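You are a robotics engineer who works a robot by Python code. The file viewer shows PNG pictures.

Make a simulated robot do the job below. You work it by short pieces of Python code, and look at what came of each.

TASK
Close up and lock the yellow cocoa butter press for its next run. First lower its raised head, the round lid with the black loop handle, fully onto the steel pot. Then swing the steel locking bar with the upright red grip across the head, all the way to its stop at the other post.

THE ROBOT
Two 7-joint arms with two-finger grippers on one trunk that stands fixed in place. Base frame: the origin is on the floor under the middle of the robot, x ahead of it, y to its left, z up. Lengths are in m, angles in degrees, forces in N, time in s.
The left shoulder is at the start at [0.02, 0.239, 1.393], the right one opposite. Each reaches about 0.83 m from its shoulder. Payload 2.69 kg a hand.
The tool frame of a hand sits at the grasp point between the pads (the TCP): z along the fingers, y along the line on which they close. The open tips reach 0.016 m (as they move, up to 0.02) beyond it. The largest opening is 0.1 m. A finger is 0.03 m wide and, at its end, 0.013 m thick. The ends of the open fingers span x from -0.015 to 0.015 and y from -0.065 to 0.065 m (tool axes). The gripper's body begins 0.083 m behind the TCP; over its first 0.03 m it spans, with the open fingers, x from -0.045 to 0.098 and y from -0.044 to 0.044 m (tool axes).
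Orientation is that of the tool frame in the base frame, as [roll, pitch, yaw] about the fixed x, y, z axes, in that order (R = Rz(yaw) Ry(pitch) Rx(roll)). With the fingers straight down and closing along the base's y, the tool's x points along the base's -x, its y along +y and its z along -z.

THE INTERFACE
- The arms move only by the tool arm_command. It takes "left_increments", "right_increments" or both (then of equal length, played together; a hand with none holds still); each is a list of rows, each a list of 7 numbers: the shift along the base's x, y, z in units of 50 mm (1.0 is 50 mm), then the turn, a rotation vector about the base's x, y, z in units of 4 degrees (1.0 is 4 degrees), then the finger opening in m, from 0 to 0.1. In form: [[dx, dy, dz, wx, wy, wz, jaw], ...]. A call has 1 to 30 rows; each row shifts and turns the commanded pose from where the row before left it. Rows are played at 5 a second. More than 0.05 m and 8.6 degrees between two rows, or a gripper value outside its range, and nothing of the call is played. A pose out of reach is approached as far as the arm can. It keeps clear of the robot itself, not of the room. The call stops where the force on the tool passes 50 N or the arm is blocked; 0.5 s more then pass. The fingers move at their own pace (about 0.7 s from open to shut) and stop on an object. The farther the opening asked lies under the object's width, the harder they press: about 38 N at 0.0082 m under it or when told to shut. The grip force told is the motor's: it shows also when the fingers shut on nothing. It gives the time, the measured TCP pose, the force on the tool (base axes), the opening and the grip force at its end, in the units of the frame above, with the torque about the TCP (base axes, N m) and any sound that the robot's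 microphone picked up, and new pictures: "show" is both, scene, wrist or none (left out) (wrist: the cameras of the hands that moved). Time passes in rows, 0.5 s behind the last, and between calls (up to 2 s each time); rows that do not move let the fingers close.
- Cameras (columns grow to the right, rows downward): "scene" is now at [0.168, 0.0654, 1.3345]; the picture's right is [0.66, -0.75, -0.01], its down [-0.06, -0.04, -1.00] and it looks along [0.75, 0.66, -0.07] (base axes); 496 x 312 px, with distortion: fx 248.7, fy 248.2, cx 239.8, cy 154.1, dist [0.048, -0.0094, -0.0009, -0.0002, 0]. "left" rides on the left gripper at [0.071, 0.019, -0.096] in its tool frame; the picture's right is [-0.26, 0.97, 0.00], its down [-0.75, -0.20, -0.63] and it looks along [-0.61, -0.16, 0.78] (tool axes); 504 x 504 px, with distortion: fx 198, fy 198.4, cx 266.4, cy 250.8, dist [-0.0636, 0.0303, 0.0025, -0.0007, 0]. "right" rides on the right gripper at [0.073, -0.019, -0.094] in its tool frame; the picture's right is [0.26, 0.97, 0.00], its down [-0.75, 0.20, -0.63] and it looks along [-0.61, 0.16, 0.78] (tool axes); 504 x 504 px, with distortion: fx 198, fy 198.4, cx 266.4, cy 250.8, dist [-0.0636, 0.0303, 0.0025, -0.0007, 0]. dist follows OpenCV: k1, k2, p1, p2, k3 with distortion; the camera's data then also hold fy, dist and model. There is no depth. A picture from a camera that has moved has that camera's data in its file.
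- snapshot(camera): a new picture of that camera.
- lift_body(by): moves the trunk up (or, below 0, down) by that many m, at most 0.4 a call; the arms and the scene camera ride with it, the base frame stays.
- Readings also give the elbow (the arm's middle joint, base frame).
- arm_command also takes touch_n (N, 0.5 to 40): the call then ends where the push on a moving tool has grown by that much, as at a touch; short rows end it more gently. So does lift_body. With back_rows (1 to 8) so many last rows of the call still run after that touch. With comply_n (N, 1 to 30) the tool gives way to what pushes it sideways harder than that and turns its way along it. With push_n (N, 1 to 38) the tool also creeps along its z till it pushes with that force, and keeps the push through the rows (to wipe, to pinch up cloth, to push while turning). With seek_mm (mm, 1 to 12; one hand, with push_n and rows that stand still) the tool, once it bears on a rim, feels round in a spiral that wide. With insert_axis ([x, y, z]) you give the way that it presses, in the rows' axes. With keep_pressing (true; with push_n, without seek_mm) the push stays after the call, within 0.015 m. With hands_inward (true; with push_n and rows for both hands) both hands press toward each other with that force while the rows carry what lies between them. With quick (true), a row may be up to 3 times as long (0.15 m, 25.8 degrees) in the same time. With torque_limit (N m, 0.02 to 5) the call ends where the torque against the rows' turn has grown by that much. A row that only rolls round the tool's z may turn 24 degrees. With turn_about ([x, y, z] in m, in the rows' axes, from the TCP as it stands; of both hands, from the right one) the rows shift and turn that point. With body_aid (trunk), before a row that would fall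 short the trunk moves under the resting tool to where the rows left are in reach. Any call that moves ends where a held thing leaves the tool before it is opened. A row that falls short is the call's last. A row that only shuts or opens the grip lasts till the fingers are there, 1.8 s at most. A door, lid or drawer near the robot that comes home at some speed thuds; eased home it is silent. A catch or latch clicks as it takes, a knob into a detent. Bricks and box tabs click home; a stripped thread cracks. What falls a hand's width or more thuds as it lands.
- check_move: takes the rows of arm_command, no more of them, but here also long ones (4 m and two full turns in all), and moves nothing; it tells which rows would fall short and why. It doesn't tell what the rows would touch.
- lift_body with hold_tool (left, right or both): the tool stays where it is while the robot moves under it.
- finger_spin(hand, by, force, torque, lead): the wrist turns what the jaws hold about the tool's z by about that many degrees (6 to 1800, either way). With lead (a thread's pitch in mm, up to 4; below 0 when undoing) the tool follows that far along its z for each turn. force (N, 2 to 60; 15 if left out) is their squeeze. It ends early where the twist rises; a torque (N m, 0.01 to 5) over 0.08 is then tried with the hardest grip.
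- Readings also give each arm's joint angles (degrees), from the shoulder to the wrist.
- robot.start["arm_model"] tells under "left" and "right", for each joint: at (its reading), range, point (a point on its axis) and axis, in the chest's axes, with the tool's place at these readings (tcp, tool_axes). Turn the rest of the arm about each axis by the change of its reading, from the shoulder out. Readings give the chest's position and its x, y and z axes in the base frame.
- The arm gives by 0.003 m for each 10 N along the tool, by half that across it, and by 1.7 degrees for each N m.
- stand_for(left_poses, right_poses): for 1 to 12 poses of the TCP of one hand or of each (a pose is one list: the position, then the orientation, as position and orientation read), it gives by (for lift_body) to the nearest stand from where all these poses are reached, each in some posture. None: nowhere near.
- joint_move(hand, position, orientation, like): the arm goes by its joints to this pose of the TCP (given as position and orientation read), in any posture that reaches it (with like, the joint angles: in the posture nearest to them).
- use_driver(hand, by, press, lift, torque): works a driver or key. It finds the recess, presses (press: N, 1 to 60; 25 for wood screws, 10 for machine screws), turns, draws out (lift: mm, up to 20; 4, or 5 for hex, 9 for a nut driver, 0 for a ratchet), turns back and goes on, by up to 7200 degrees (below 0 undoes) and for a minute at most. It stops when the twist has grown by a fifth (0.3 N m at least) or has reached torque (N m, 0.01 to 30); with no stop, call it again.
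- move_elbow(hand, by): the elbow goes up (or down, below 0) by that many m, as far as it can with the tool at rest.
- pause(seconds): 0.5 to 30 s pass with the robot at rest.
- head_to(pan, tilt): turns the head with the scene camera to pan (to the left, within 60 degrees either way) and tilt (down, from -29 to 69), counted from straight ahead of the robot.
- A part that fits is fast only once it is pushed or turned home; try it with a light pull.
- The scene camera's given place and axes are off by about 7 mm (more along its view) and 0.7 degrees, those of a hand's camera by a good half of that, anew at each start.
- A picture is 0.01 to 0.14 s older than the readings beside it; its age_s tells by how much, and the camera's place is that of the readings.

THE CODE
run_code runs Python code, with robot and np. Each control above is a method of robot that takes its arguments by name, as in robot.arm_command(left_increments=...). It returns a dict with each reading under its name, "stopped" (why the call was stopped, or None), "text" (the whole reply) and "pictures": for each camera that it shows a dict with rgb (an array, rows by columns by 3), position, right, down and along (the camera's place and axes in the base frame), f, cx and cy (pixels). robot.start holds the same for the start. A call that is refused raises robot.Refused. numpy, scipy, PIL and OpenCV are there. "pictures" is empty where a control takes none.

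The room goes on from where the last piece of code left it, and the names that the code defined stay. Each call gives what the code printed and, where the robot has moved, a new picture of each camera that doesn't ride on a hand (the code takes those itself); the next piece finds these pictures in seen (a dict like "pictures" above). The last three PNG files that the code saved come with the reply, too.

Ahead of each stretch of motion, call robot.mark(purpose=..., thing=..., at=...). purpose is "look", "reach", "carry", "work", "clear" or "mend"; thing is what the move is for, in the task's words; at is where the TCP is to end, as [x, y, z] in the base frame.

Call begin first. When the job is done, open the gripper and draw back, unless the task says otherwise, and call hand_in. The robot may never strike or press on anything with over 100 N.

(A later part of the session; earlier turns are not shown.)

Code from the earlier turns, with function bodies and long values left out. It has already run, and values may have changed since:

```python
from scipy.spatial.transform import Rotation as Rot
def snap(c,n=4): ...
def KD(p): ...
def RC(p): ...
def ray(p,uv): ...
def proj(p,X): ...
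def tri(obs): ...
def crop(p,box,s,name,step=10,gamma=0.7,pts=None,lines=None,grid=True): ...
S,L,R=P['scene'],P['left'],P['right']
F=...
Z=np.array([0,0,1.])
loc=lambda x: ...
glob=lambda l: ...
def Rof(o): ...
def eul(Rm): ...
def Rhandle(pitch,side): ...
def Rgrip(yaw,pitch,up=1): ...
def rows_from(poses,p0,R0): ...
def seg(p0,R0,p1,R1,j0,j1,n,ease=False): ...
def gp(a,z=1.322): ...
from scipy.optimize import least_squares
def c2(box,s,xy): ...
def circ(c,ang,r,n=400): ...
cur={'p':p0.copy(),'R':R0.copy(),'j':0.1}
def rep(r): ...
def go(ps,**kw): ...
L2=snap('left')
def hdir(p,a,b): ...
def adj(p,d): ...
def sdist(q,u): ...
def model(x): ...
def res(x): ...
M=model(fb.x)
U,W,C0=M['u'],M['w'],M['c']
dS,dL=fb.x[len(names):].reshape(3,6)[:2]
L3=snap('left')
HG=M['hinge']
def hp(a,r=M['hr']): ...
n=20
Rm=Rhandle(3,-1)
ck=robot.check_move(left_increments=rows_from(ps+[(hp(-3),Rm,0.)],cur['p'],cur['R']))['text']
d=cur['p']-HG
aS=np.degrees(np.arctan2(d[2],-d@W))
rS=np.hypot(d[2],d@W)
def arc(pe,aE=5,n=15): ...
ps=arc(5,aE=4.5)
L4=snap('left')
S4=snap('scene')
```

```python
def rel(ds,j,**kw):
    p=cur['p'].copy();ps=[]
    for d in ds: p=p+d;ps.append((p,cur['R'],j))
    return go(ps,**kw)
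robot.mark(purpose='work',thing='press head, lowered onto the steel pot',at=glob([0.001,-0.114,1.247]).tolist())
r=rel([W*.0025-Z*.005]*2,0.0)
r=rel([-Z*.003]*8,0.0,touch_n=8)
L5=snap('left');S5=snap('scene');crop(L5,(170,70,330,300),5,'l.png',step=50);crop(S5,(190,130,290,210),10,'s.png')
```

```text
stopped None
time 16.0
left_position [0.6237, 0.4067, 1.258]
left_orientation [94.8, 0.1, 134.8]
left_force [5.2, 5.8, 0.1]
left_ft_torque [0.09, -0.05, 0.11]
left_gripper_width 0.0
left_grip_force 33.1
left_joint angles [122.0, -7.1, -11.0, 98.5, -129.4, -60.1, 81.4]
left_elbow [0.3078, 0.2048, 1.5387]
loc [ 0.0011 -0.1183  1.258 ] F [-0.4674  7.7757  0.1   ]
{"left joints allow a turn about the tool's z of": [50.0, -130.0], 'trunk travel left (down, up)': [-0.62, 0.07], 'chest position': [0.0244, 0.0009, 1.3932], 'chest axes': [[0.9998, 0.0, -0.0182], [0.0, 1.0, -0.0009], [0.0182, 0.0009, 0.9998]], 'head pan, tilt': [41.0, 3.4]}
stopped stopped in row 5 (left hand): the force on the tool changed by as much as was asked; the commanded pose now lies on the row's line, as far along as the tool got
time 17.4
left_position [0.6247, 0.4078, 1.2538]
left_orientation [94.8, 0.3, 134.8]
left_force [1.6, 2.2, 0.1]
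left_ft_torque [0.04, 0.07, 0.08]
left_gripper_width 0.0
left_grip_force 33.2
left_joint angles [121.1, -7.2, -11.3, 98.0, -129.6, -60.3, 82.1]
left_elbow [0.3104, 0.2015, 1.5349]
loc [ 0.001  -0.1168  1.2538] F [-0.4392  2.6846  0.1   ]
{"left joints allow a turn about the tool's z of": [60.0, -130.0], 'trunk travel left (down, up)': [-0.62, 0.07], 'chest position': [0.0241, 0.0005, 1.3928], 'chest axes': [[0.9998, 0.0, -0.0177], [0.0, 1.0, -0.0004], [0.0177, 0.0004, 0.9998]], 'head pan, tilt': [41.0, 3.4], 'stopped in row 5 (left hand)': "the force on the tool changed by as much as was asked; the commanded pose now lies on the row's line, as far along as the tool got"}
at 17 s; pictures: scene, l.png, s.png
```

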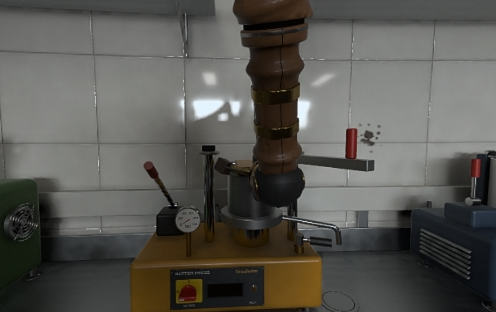

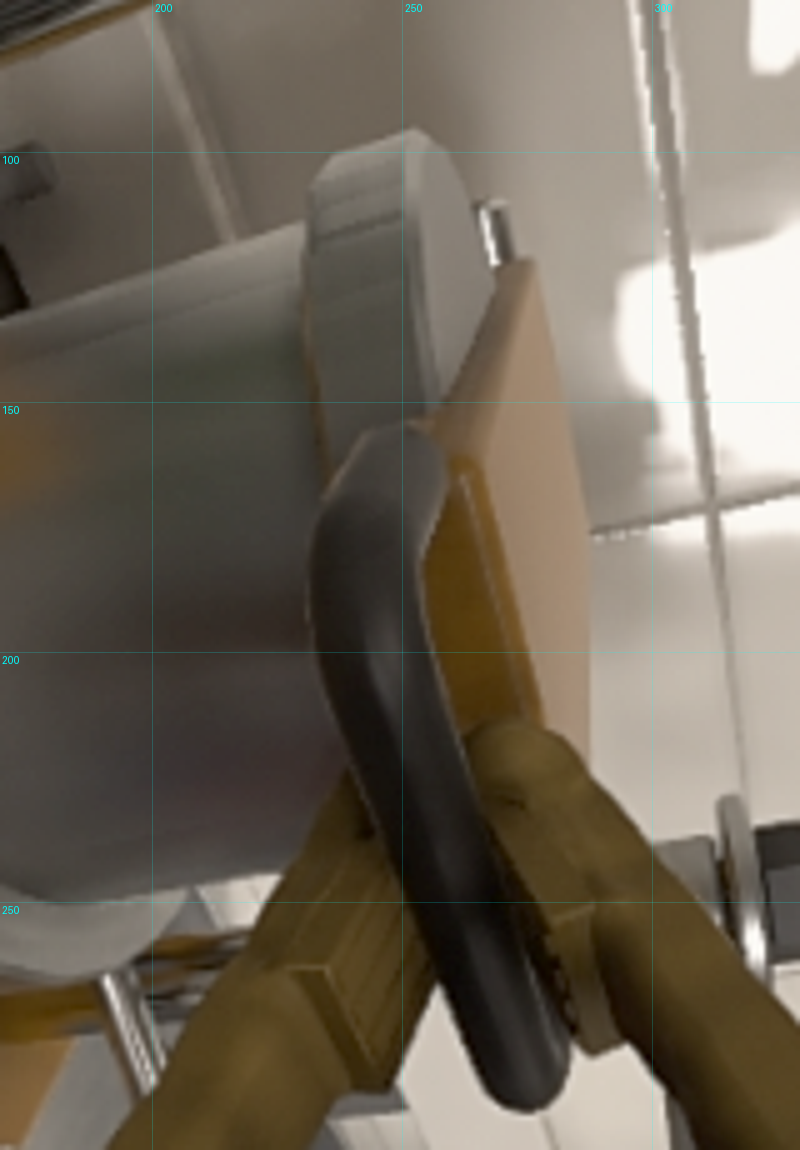

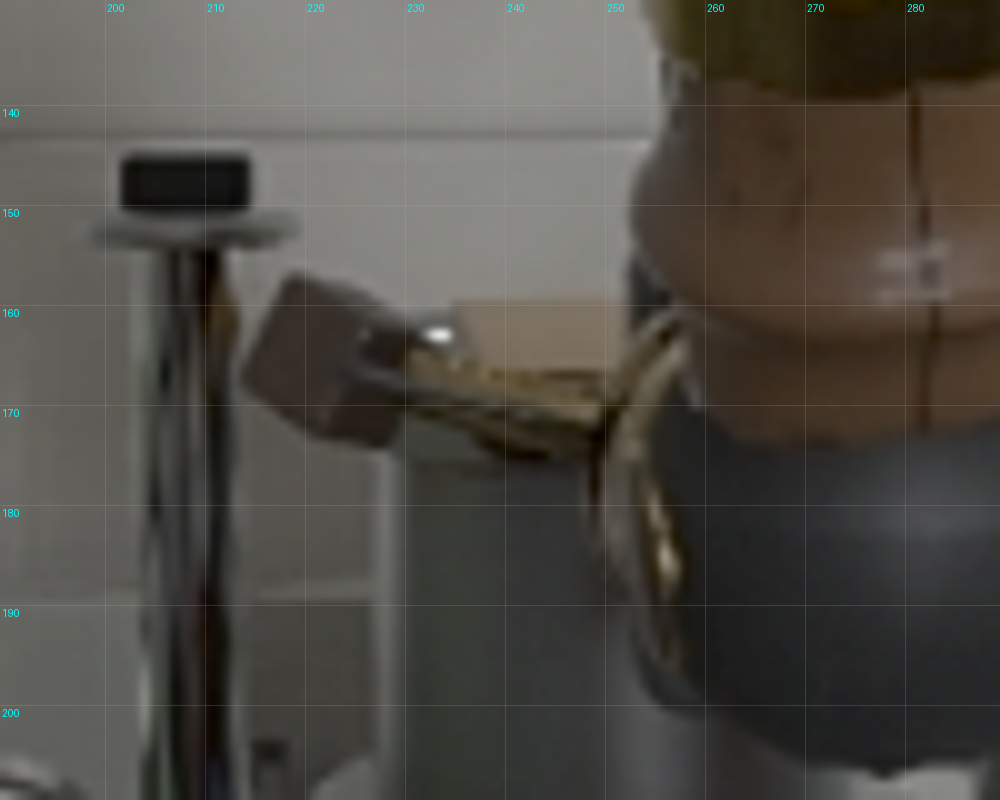

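```python
robot.mark(purpose='work',thing='press head, pressed home on the steel pot',at=(cur['p']-Z*.001).tolist())
r=rel([-Z*.002]*2,0.0)
L5=snap('left');crop(L5,(170,70,330,300),5,'l.png',step=50)
PV=C0+U*M['ph'];G0=np.array([M['gx'],M['gy'],0])
rb=np.linalg.norm((G0-PV)[:2]); a0=np.degrees(np.arctan2(*(G0-PV)[[1,0]])); aEnd=M['hd']-180;print(PV,rb,a0,aEnd)
for up,pitch,y0,y1 in [(1,25,40,0),(1,35,30,0),(1,30,30,0),(1,30,25,5),(1,40,25,10),(1,20,45,-10),(-1,45,30,0),(-1,40,30,0)]:
    pe,Re=cur['p'],cur['R']; ps=[(pe-Re[:,2]*.05,Re,.04)]
    Rg=Rgrip(y0,pitch,up)
    ps+=seg(ps[-1][0],Re,gp(a0)-Rg[:,2]*.07,Rg,.04,.06,10)
    for t_ in np.linspace(0,1,15): ps.append((gp(a0-125*t_),Rgrip(y0+(y1-y0)*t_,pitch,up),.02))
    print(up,pitch,y0,y1,np.degrees(Rot.from_matrix(Rg@Re.T).magnitude()),robot.check_move(left_increments=rows_from(ps,pe,Re))['text'])
```

```text
stopped None
time 18.3
left_position [0.6247, 0.4079, 1.2538]
left_orientation [94.5, 0.3, 134.8]
left_force [0.2, 1.0, 7.9]
left_ft_torque [-0.02, 0.12, -0.02]
left_gripper_width 0.0
left_grip_force 33.3
left_joint angles [120.7, -7.3, -11.5, 97.6, -129.6, -60.4, 82.2]
left_elbow [0.3105, 0.2043, 1.5309]
loc [ 0.001  -0.1167  1.2538] F [-0.5704  0.8454  7.9   ]
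{"left joints allow a turn about the tool's z of": [60.0, -130.0], 'trunk travel left (down, up)': [-0.62, 0.07], 'chest position': [0.0243, 0.0002, 1.3918], 'chest axes': [[0.9999, 0.0, -0.0166], [0.0, 1.0, 0.0002], [0.0166, -0.0002, 0.9999]], 'head pan, tilt': [41.0, 3.4]}
[0.7889 0.4079 0.    ] 0.17032001140783432 -104.37742769414538 -225.31772869017954
1 25 40 0 93.39221165502113 every row is in reach
1 35 30 0 99.82479388576446 every row is in reach
1 30 30 0 98.14367990506548 every row is in reach
1 30 25 5 100.18706485065384 every row is in reach
1 40 25 10 104.00932914036018 every row is in reach
1 20 45 -10 91.2906744496409 every row is in reach
-1 45 30 0 91.53260575048675 every row is in reach
-1 40 30 0 90.51126876217144 every row is in reach
at 18 s; pictures: scene, l.png
```

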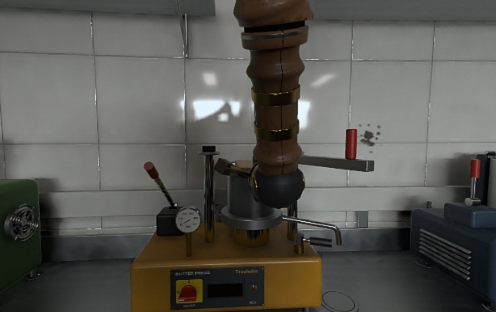

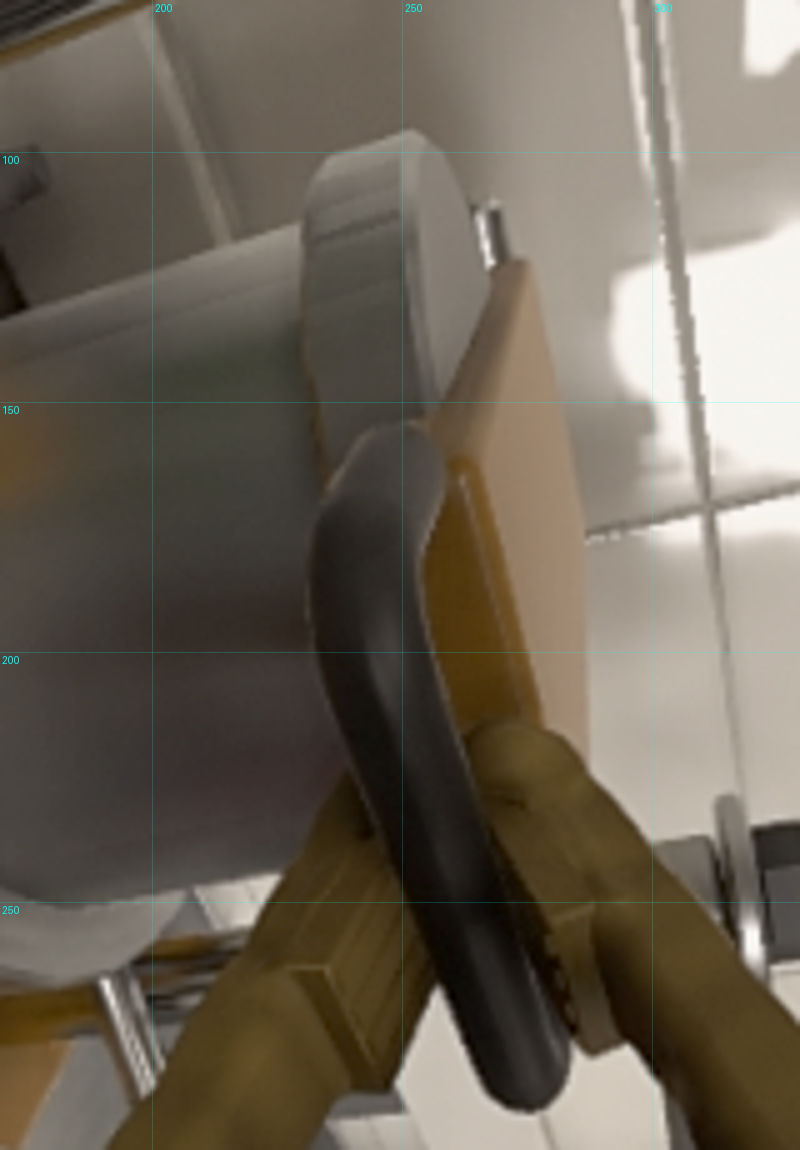

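```python
def bez(Ps,t):
    Ps=[np.array(p) for p in Ps]
    while len(Ps)>1: Ps=[a+(b-a)*t for a,b in zip(Ps[:-1],Ps[1:])]
    return Ps[0]
pe,Re=cur['p'].copy(),cur['R'].copy()
cur['p']=pe-Z*.0035   # commanded pose lies this far under the measured one
GZ=1.324;Rg=Rgrip(40,25,1);preg=gp(a0,GZ)-Rg[:,2]*.06
pb=pe-W*.04+Z*.002
psA=[(pe-Z*.001,Re,.03),(pe,Re,.03),(pe-W*.006,Re,.03),(pe-W*.021+Z*.001,Re,.03),(pb,Re,.03)]
rv=Rot.from_matrix(Rg@Re.T).as_rotvec();n=15;psB=[]
for i in range(1,n+1):
    t_=i/n;te=t_-0.3*np.sin(2*np.pi*t_)/(2*np.pi)
    psB.append((bez([pb,pb-W*.03+Z*.05+U*.02,preg-U*.07-W*.012+Z*.005,preg],te),Rot.from_rotvec(rv*te).as_matrix()@Re,.03+.025*t_))
ck=robot.check_move(left_increments=rows_from(psA+psB+[(gp(a0,GZ),Rg,.055)],cur['p'],cur['R']))['text'];print(ck)
if ck.startswith('every'):
    robot.mark(purpose='clear',thing='black loop handle of the press head',at=pb.tolist())
    r=go(psA);cur['p'],cur['R']=pb,Re
    if r['stopped'] is None and np.linalg.norm(r['left_force'])<4:
        robot.mark(purpose='reach',thing='red grip of the locking bar',at=gp(a0,GZ).tolist())
        r=go(psB);print('aim',preg,eul(Rg))
    L6=snap('left');S6=snap('scene');crop(adj(L6,dL),(0,0,504,504),2,'l.png',step=50,pts=[gp(a0,M['gzt']),gp(a0,M['gzb']),PV+Z*M['pz']]);crop(S6,(170,100,390,240),6,'s.png')
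```

```text
every row is in reach
stopped None
time 20.7
left_position [0.5973, 0.3811, 1.2569]
left_orientation [94.5, 0.2, 134.8]
left_force [-0.5, -0.1, -0.2]
left_ft_torque [-0.02, 0.01, -0.02]
left_gripper_width 0.0301
left_grip_force 0.1
left_joint angles [123.8, -11.1, -9.0, 105.3, -127.4, -63.8, 84.8]
left_elbow [0.2977, 0.1813, 1.5471]
loc [ 0.0007 -0.155   1.2569] F [-0.2805 -0.4258 -0.2   ]
{"left joints allow a turn about the tool's z of": [30.0, -130.0], 'trunk travel left (down, up)': [-0.62, 0.07], 'chest position': [0.024, 0.0004, 1.3926], 'chest axes': [[0.9999, 0.0, -0.0172], [0.0, 1.0, 0.0], [0.0172, 0.0, 0.9999]], 'head pan, tilt': [41.0, 3.4]}
stopped None
time 24.9
left_position [0.7029, 0.2069, 1.3504]
left_orientation [-179.9, -64.4, 40.2]
left_force [-1.2, 0.2, 1.0]
left_ft_torque [0.01, 0.02, 0.03]
left_gripper_width 0.0548
left_grip_force 0.0
left_joint angles [130.2, -11.8, 11.6, 69.8, -83.4, -50.6, -69.1]
left_elbow [0.2796, 0.1667, 1.5732]
loc [ 0.1989 -0.2024  1.3504] F [-0.986  -0.7126  1.    ]
{"left joints allow a turn about the tool's z of": [90.0, -140.0], 'trunk travel left (down, up)': [-0.62, 0.07], 'chest position': [0.024, 0.0004, 1.3931], 'chest axes': [[0.9999, 0.0, -0.0172], [0.0, 1.0, 0.0], [0.0172, 0.0, 0.9999]], 'head pan, tilt': [41.0, 3.4]}
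aim [0.7049 0.2079 1.3494] [180. -65.  40.]
at 25 s; pictures: scene, l.png, s.png
```

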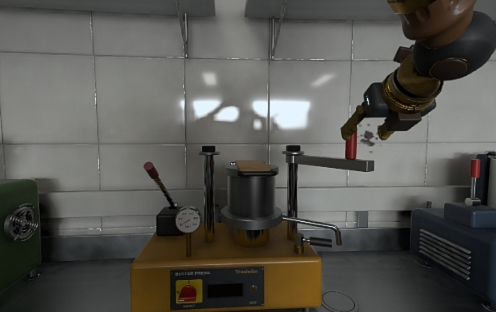

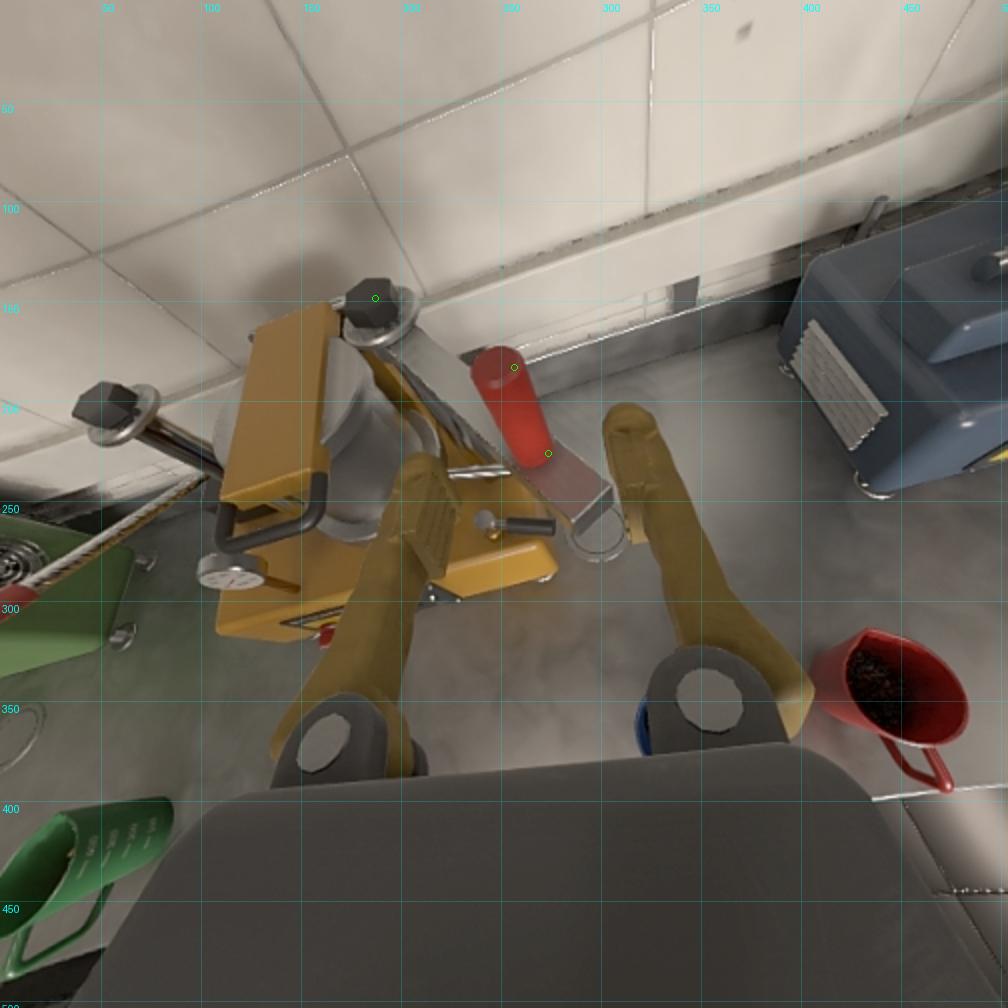

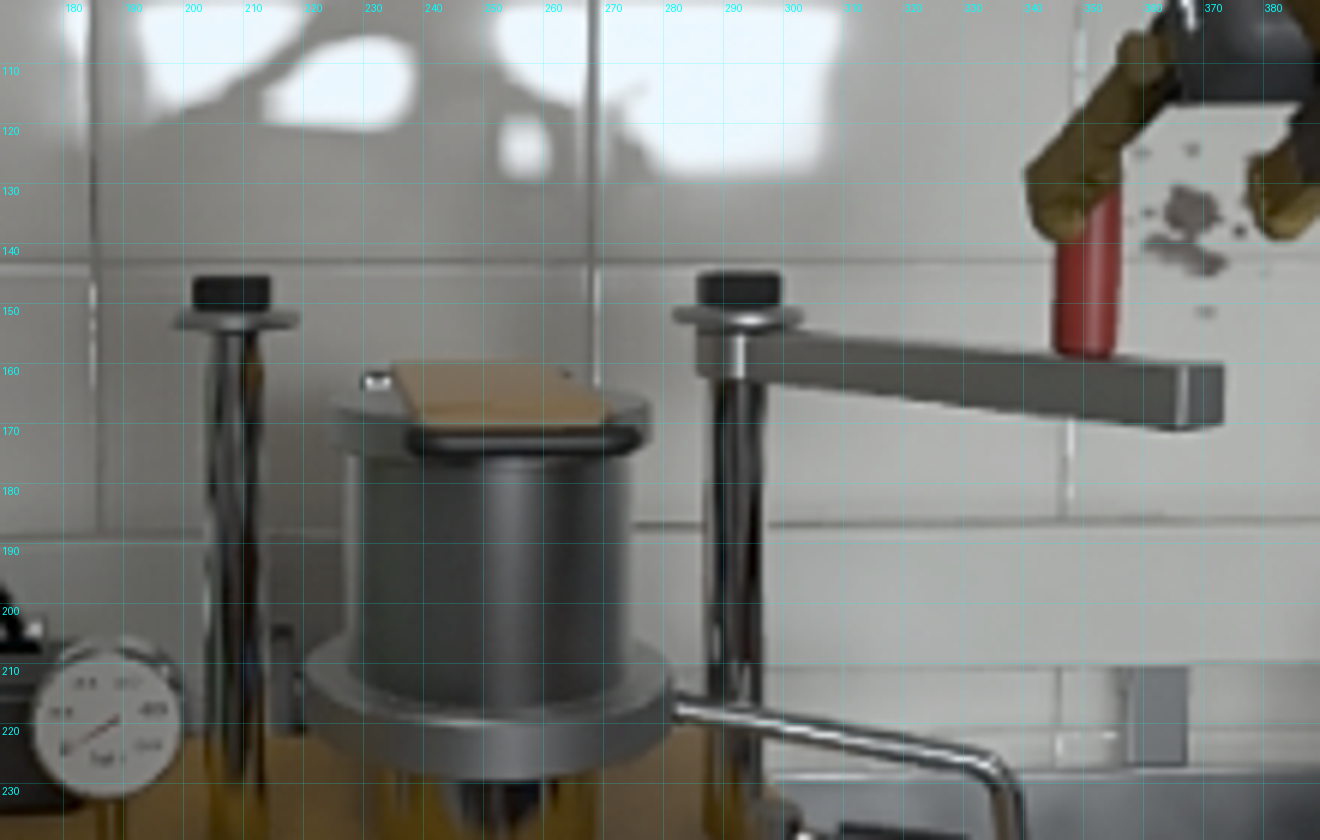

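```python
crop(L6,(160,125,340,300),7,'l.png',step=10)
crop(L6,(20,160,180,300),7,'l2.png',step=10)
crop(L3,(205,205,315,305),10,'l3.png',step=10)
```

```text
at 25 s; pictures: l.png, l2.png, l3.png
```

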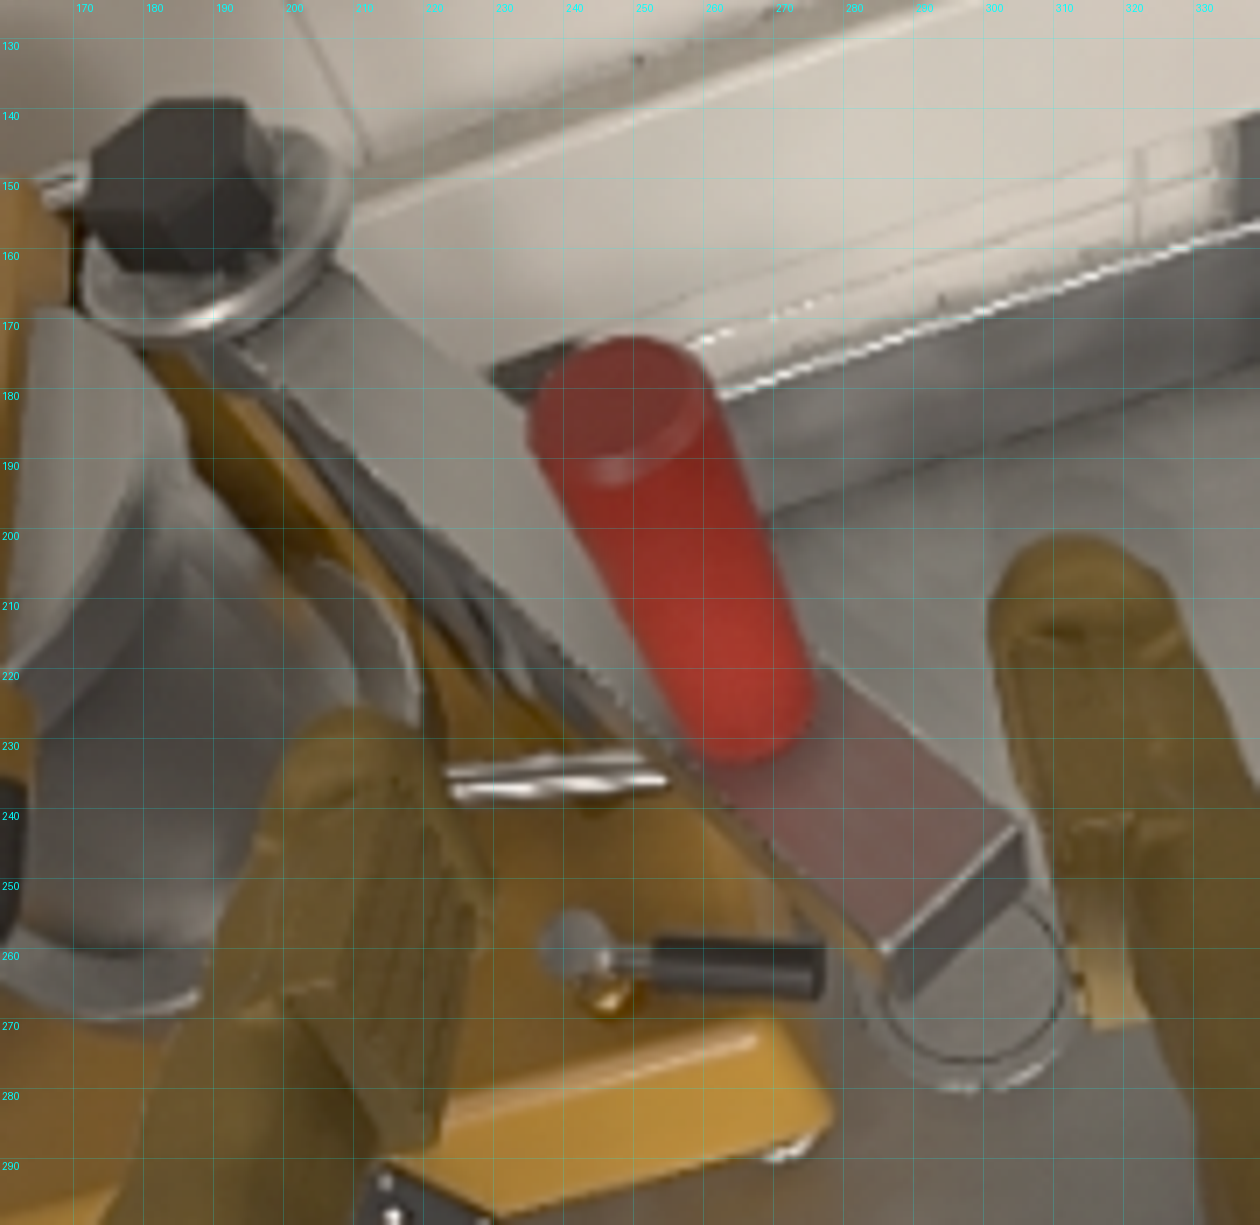

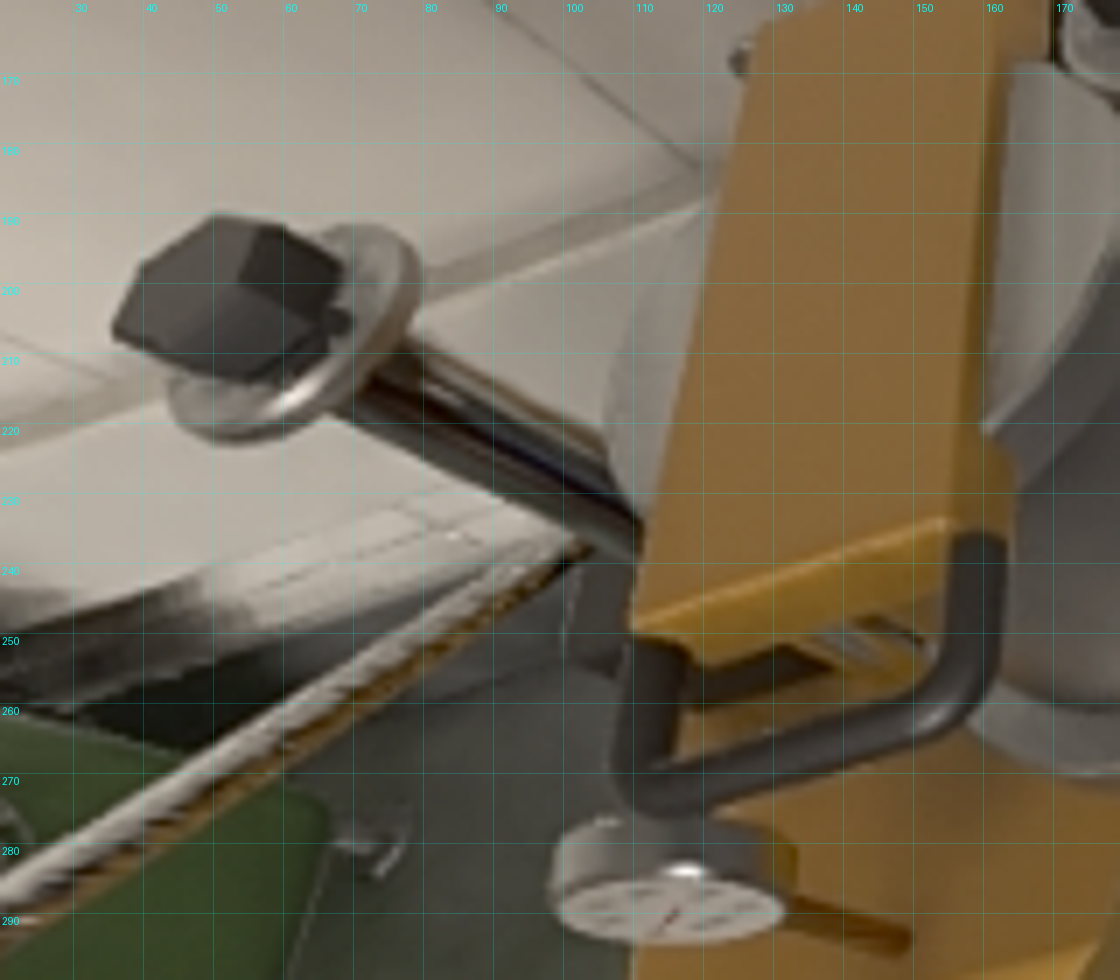

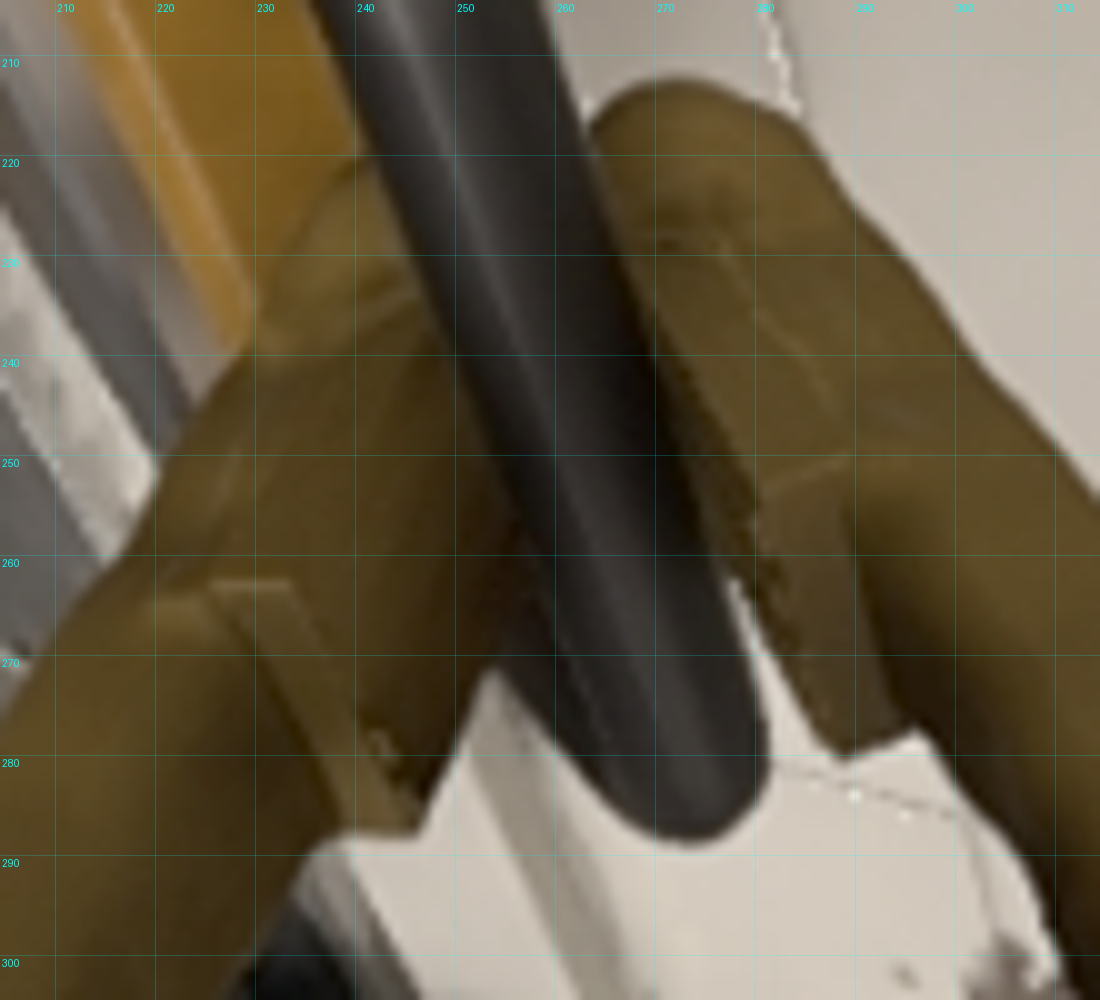

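```python
Lt=dict(L);Rt=Rof(robot.start['left_orientation']);pt_=np.array(robot.start['left_position'])
Lt['position']=Rt.T@(L['position']-pt_);Lt['right'],Lt['down'],Lt['along']=RC(L)@Rt
OB={'postR':F['postR_top'][:3]+[(L6,(183.6,146.6))],'postL':F['postL_top'][:3]+[(L2,(117.5,91.5)),(L6,(45.6,199.3))],
'gt':F['grip_top'][:3]+[(L6,(247.5,181.6))],'gb':F['grip_bot'][:3]+[(L6,(266.3,224.5))]}
def res2(x):
    d=x[:18].reshape(3,6);pR=x[18:21];pL=np.r_[x[21:23],x[20]];gt=x[23:26];gb=np.r_[x[23:25],x[26]];a,b,c=x[27:30];b2,c2_=x[30:32]
    cam={id(S):adj(S,d[0]),id(R):adj(R,d[2])}
    for p in (L,L2,L6): cam[id(p)]=adj(p,d[1])
    o=[]
    for k,Xk in zip(OB,(pR,pL,gt,gb)):
        for p,uv in OB[k]: o+=list((proj(cam[id(p)],Xk)[0]-uv)/(1.5 if p is L2 else .7))
    ct=adj(Lt,d[1])
    for Xk,uv in [((a,-b,c),(233.3,263)),((a,b,c),(280.5,253)),((-a,-b,c),(246.3,288.3)),((-a,b,c),(289,280.7)),((-a,-b2,c2_),(221.5,289)),((-a,b2,c2_),(315.3,271.7))]: o+=list((proj(ct,Xk)[0]-uv)/1.)
    o+=list(d[0,:3]/.005)+list(d[0,3:]/np.radians(.45))+list(d[1:,:3].ravel()/.0028)+list(d[1:,3:].ravel()/np.radians(.25))
    return np.array(o)
f2=least_squares(res2,[0]*18+[.785,.408,1.309,.623,.573,.743,.246,1.349,1.284,.013,.012,-.015,.03,-.015],x_scale='jac',loss='soft_l1')
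print(f2.x[:18].reshape(3,6),f2.x[18:],np.round(f2.fun,1))
dS,dL=f2.x[:12].reshape(2,6)
PV=np.r_[f2.x[18:20],0];PL=np.r_[f2.x[21:23],0];G0=np.r_[f2.x[23:25],0]
rb=np.linalg.norm(G0-PV);a0=np.degrees(np.arctan2(*(G0-PV)[[1,0]]));aEnd=np.degrees(np.arctan2(*(PL-PV)[[1,0]]))-360
print(rb,a0,aEnd,np.linalg.norm(PL-PV))
def onz(p,uv,z): o,d=ray(p,uv);return o+d*(z-o[2])/d[2]
for uv in [(285.7,260.3),(305.3,242.3)]: e=onz(adj(L6,dL),uv,f2.x[26]);print(e,np.linalg.norm((e-PV)[:2]))
```

```text
[[-0.0001 -0.0038  0.0058 -0.0014 -0.001   0.0077]
 [ 0.0022  0.0011 -0.0054  0.0017 -0.0014 -0.0002]
 [ 0.0009  0.0027  0.0009  0.0039  0.0002 -0.0013]] [ 0.7876  0.4094  1.3127  0.624   0.5739  0.7434  0.2464  1.3532  1.2897  0.0105  0.0127 -0.0241  0.0287 -0.0211] [ 0.6  0.4 -0.1  0.9  0.   0.4 -0.6  0.   0.3  0.3 -0.3 -0.4 -1.8  0.4  0.2 -1.5  0.2  0.1 -0.3 -0.   0.1 -0.2  0.8 -0.1  0.1 -0.1 -0.3 -0.8  0.3  0.3  0.6
 -0.   0.7  0.5 -0.2 -0.2  0.1  0.2 -0.3  0.  -0.5 -0.   0.3 -0.1  0.3  0.1 -0.  -0.8  1.2 -0.2 -0.1  1.   0.8  0.4 -1.9  0.3  1.   0.3  0.4 -0.3 -0.   0.9
  0.  -0.3]
0.16891356944884536 -105.17685035504607 -225.15295345680224 0.2319404063869985
[0.7191 0.2084 1.2897] 0.21234329293415702
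[0.7436 0.2014 1.2897] 0.21256348677468484
at 25 s; pictures: none, as the robot has not moved
```

```python
GZ=1.326;tg=gp(a0,GZ)
cur['p']=(cur['p']+preg)/2
robot.mark(purpose='reach',thing='red grip of the locking bar',at=tg.tolist())
ps=seg(cur['p'],cur['R'],tg,Rg,.055,.045,5,ease=True)+[(tg,Rg,0.011)]
r=go(ps);print(tg)
L7=snap('left');crop(adj(L7,dL),(130,80,400,330),4,'l.png',step=50,pts=[tg,gp(a0,1.3532)])
```

```text
stopped None
time 27.2
left_position [0.7429, 0.2476, 1.3266]
left_orientation [-179.6, -65.1, 40.0]
left_force [-3.7, 1.7, -0.1]
left_ft_torque [0.0, 0.06, 0.01]
left_gripper_width 0.0184
left_grip_force 30.6
left_joint angles [121.6, -8.6, 8.0, 59.1, -84.7, -47.3, -72.9]
left_elbow [0.3072, 0.1886, 1.5352]
loc [ 0.198  -0.1454  1.3266] F [-3.8105 -1.4354 -0.1   ]
{"left joints allow a turn about the tool's z of": [90.0, -240.0], 'trunk travel left (down, up)': [-0.62, 0.07], 'chest position': [0.0231, 0.0012, 1.3927], 'chest axes': [[0.9999, 0.0, -0.0171], [0.0, 1.0, -0.0005], [0.0171, 0.0005, 0.9999]], 'head pan, tilt': [41.0, 3.4]}
[0.7434 0.2464 1.326 ]
at 27 s; pictures: scene, l.png
```

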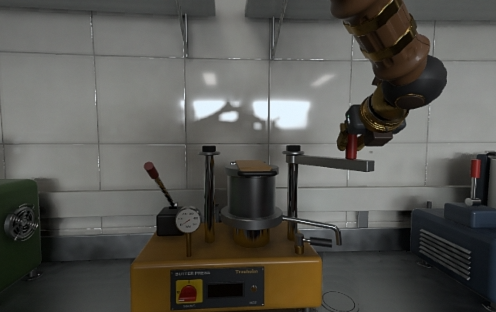

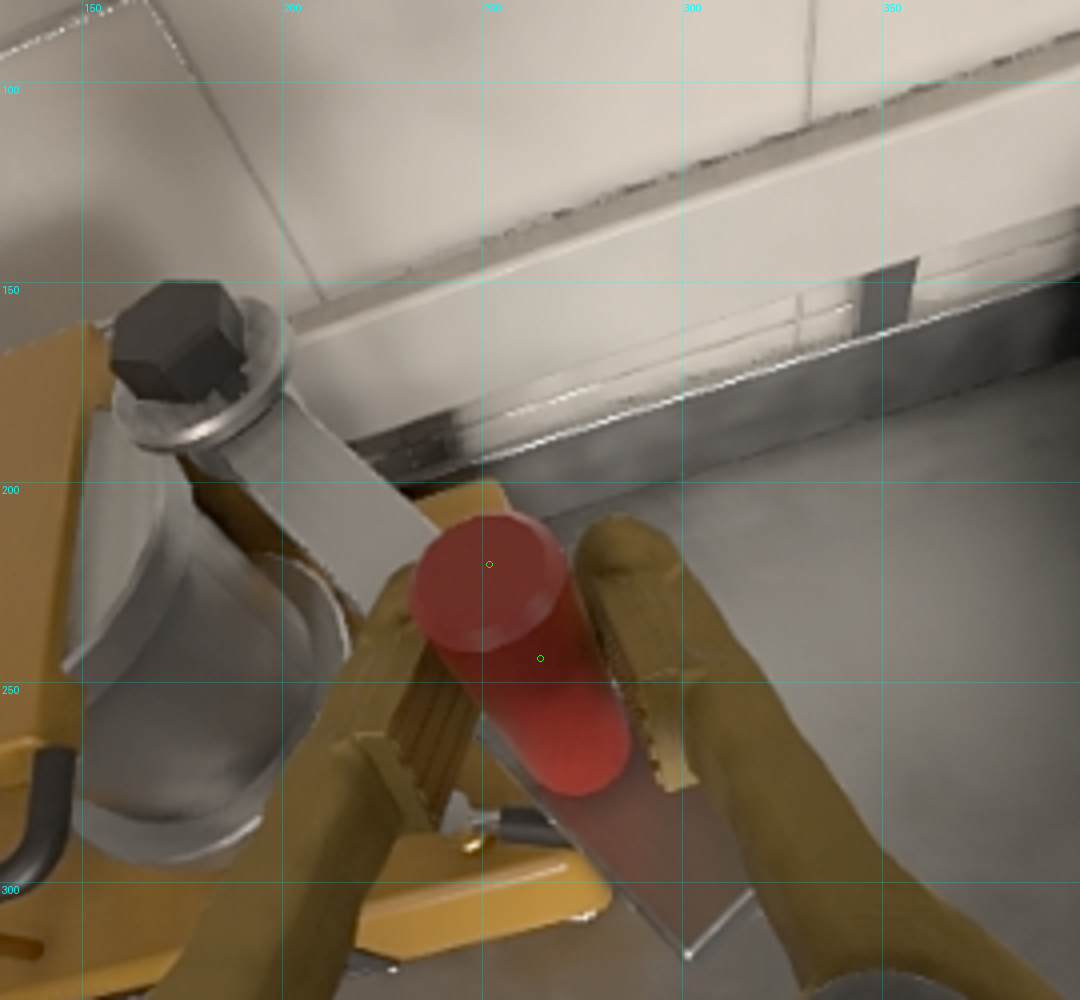

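```python
JG=0.0145
def Ra(a): return Rgrip(40+(5-40)*(a-a0)/(aEnd-a0),25,1)
cur['p']=(cur['p']+tg)/2;cur['R']=Rg
n=26;ps=[]
for i in range(1,n+1):
    t_=i/n;te=t_-0.4*np.sin(2*np.pi*t_)/(2*np.pi);a=a0+(aEnd+13-a0)*te
    ps.append((gp(a,GZ),Ra(a),JG))
ck=robot.check_move(left_increments=rows_from(ps+[(gp(aEnd,GZ),Ra(aEnd),JG),(gp(aEnd-8,GZ),Ra(aEnd-8),JG)],cur['p'],cur['R']))['text'];print(ck)
if ck.startswith('every'):
    robot.mark(purpose='work',thing='steel locking bar, swung across the head to its stop',at=gp(aEnd,GZ).tolist())
    r=go(ps);print('aim',ps[-1][0],eul(ps[-1][1]));last=ps[-1]
    L8=snap('left');S8=snap('scene');crop(adj(L8,dL),(0,0,504,504),2,'l.png',step=50,pts=[PL+Z*1.3127,PV+Z*1.3127]);crop(S8,(170,100,390,240),6,'s.png')
```

```text
every row is in reach
stopped stopped in row 15 (left hand): the held thing left the tool; the commanded pose is now the measured one
time 31.0
left_position [0.6262, 0.3676, 1.3265]
left_orientation [179.3, -65.6, 22.1]
left_force [2.7, 3.3, 0.0]
left_ft_torque [0.02, -0.03, 0.02]
left_gripper_width 0.0152
left_grip_force 5.8
left_joint angles [145.7, 14.5, 0.7, 108.0, -150.0, -35.9, -30.7]
left_elbow [0.2208, 0.3177, 1.6387]
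loc [ 0.0307 -0.144   1.3265] F [-0.4478  4.2402  0.    ]
{"left joints allow a turn about the tool's z of": [170.0, -270.0], 'trunk travel left (down, up)': [-0.619, 0.071], 'chest position': [0.0241, 0.0011, 1.3926], 'chest axes': [[0.9998, 0.0, -0.0176], [0.0, 1.0, -0.0005], [0.0176, 0.0005, 0.9998]], 'head pan, tilt': [41.0, 3.4], 'stopped in row 15 (left hand)': 'the held thing left the tool; the commanded pose is now the measured one'}
aim [0.6446 0.4993 1.326 ] [180.     -65.       8.7924]
at 31 s; pictures: scene, l.png, s.png
```

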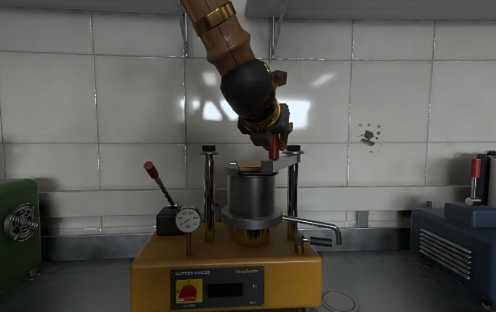

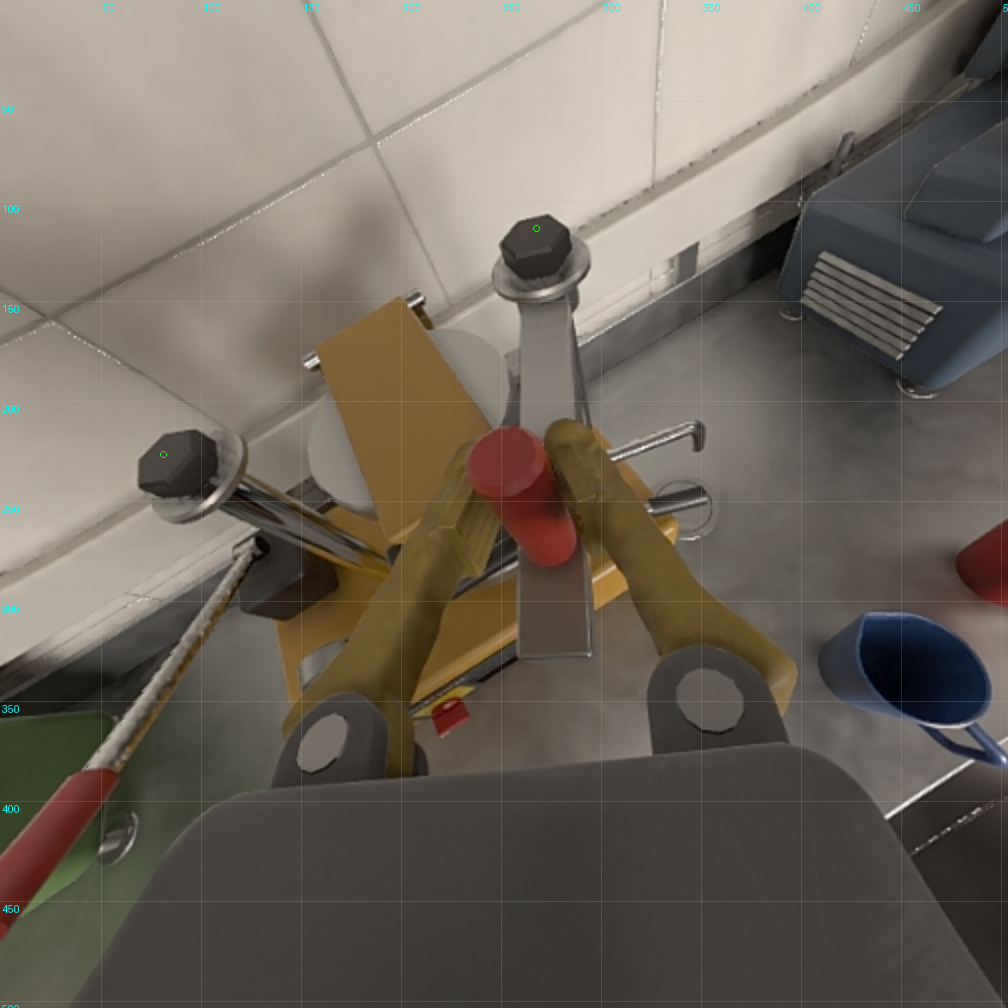

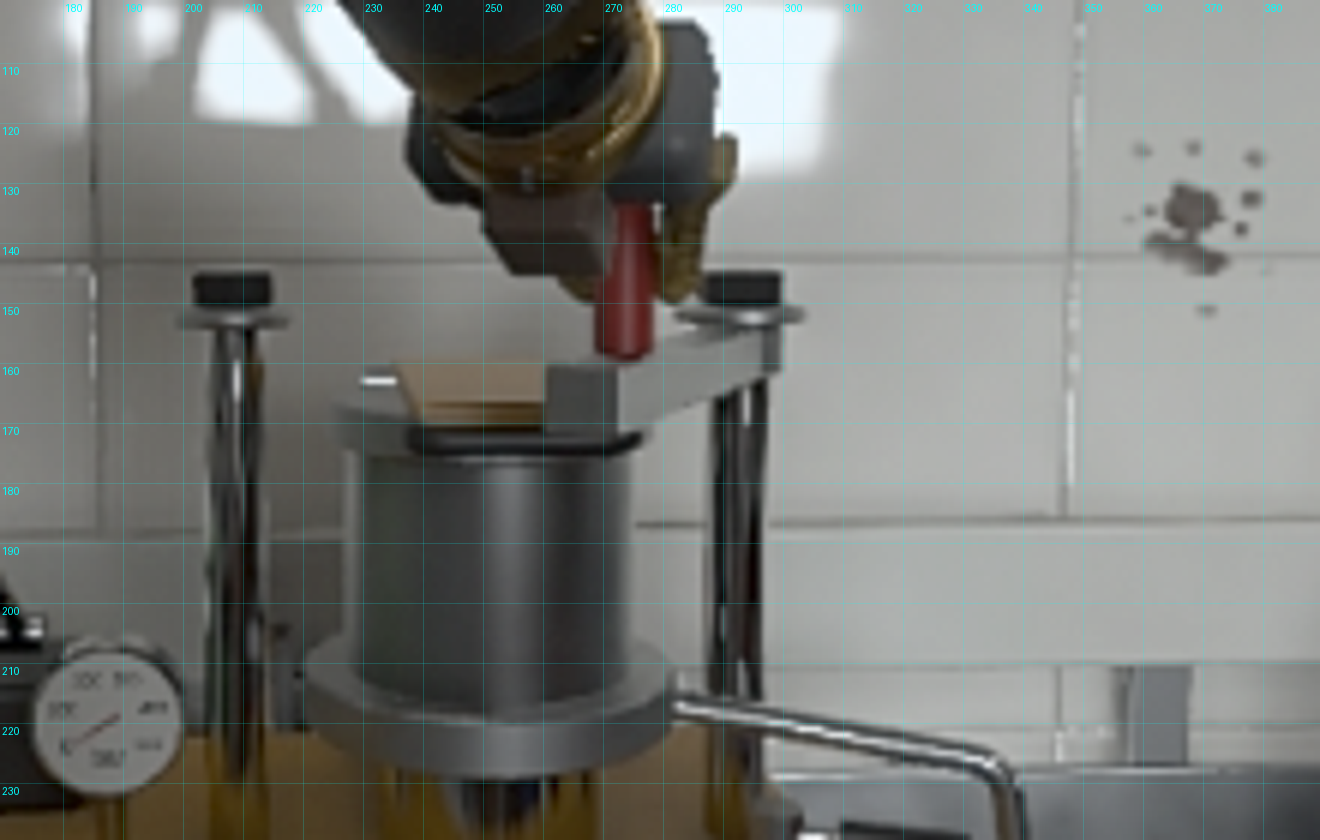

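```python
crop(L8,(215,95,325,340),5,'l.png',step=10)
crop(L8,(55,200,140,275),10,'l2.png',step=10)
```

```text
at 31 s; pictures: l.png, l2.png
```

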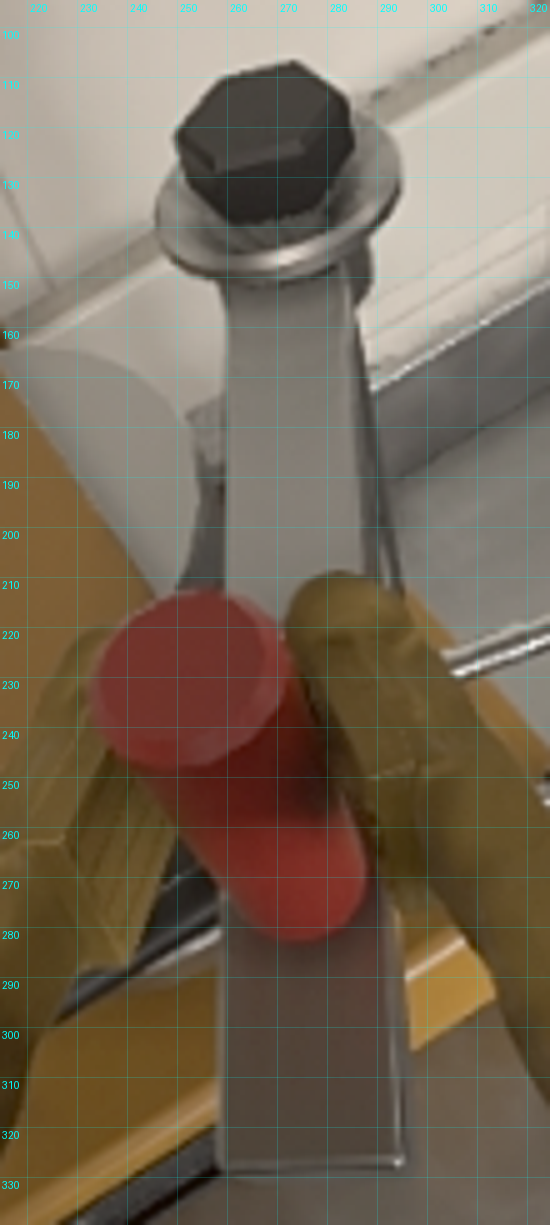

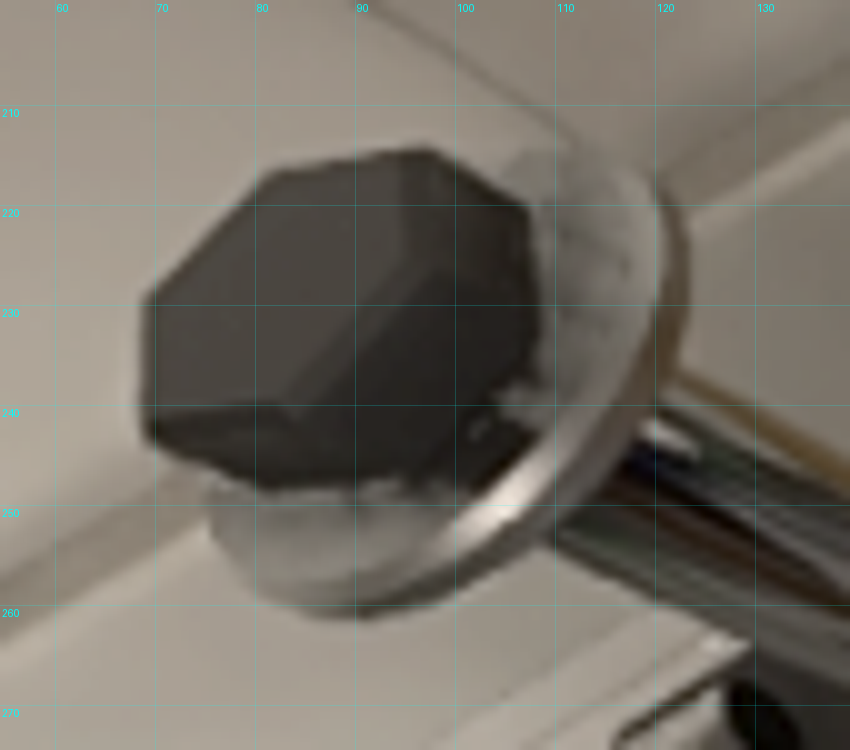

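```python
JG=0.0105
d=cur['p']-PV;aN=np.degrees(np.arctan2(d[1],d[0]));rN=np.hypot(d[0],d[1]);print(aN,rN)
rb=0.168
n=13;ps=[]
for i in range(1,n+1):
    t_=i/n;te=t_-0.4*np.sin(2*np.pi*t_)/(2*np.pi);a=aN+(aEnd+11-aN)*te
    ps.append((gp(a,GZ),Ra(a),JG))
ck=robot.check_move(left_increments=rows_from(ps+[(gp(aEnd,GZ),Ra(aEnd),JG),(gp(aEnd-8,GZ),Ra(aEnd-8),JG)],cur['p'],cur['R']))['text'];print(ck)
if ck.startswith('every'):
    robot.mark(purpose='work',thing='steel locking bar, swung across the head to its stop',at=gp(aEnd,GZ).tolist())
    r=go(ps);print('aim',ps[-1][0],eul(ps[-1][1]));last=ps[-1]
    L9=snap('left');S9=snap('scene');crop(adj(L9,dL),(0,0,504,504),2,'l.png',step=50,pts=[PL+Z*1.3127,PV+Z*1.3127]);crop(S9,(170,100,390,240),6,'s.png')
```

```text
-165.47630383886406 0.16671245538693386
every row is in reach
stopped None
time 34.1
left_position [0.6501, 0.5008, 1.3262]
left_orientation [179.3, -65.1, 8.4]
left_force [3.2, -4.5, -0.1]
left_ft_torque [-0.07, 0.03, -0.09]
left_gripper_width 0.0118
left_grip_force 8.4
left_joint angles [143.5, 50.4, 10.3, 89.0, -157.1, -13.1, -70.2]
left_elbow [0.1681, 0.4835, 1.546]
loc [-0.0472 -0.0333  1.3262] F [ 5.4497 -0.889  -0.1   ]
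{"left joints allow a turn about the tool's z of": [110.0, -310.0], 'trunk travel left (down, up)': [-0.619, 0.071], 'chest position': [0.0238, -0.0002, 1.3923], 'chest axes': [[0.9998, 0.0, -0.0178], [0.0001, 1.0, 0.0005], [0.0178, -0.0005, 0.9998]], 'head pan, tilt': [41.0, 3.4]}
aim [0.6486 0.5037 1.326 ] [180.    -65.      8.209]
at 34 s; pictures: scene, l.png, s.png
```

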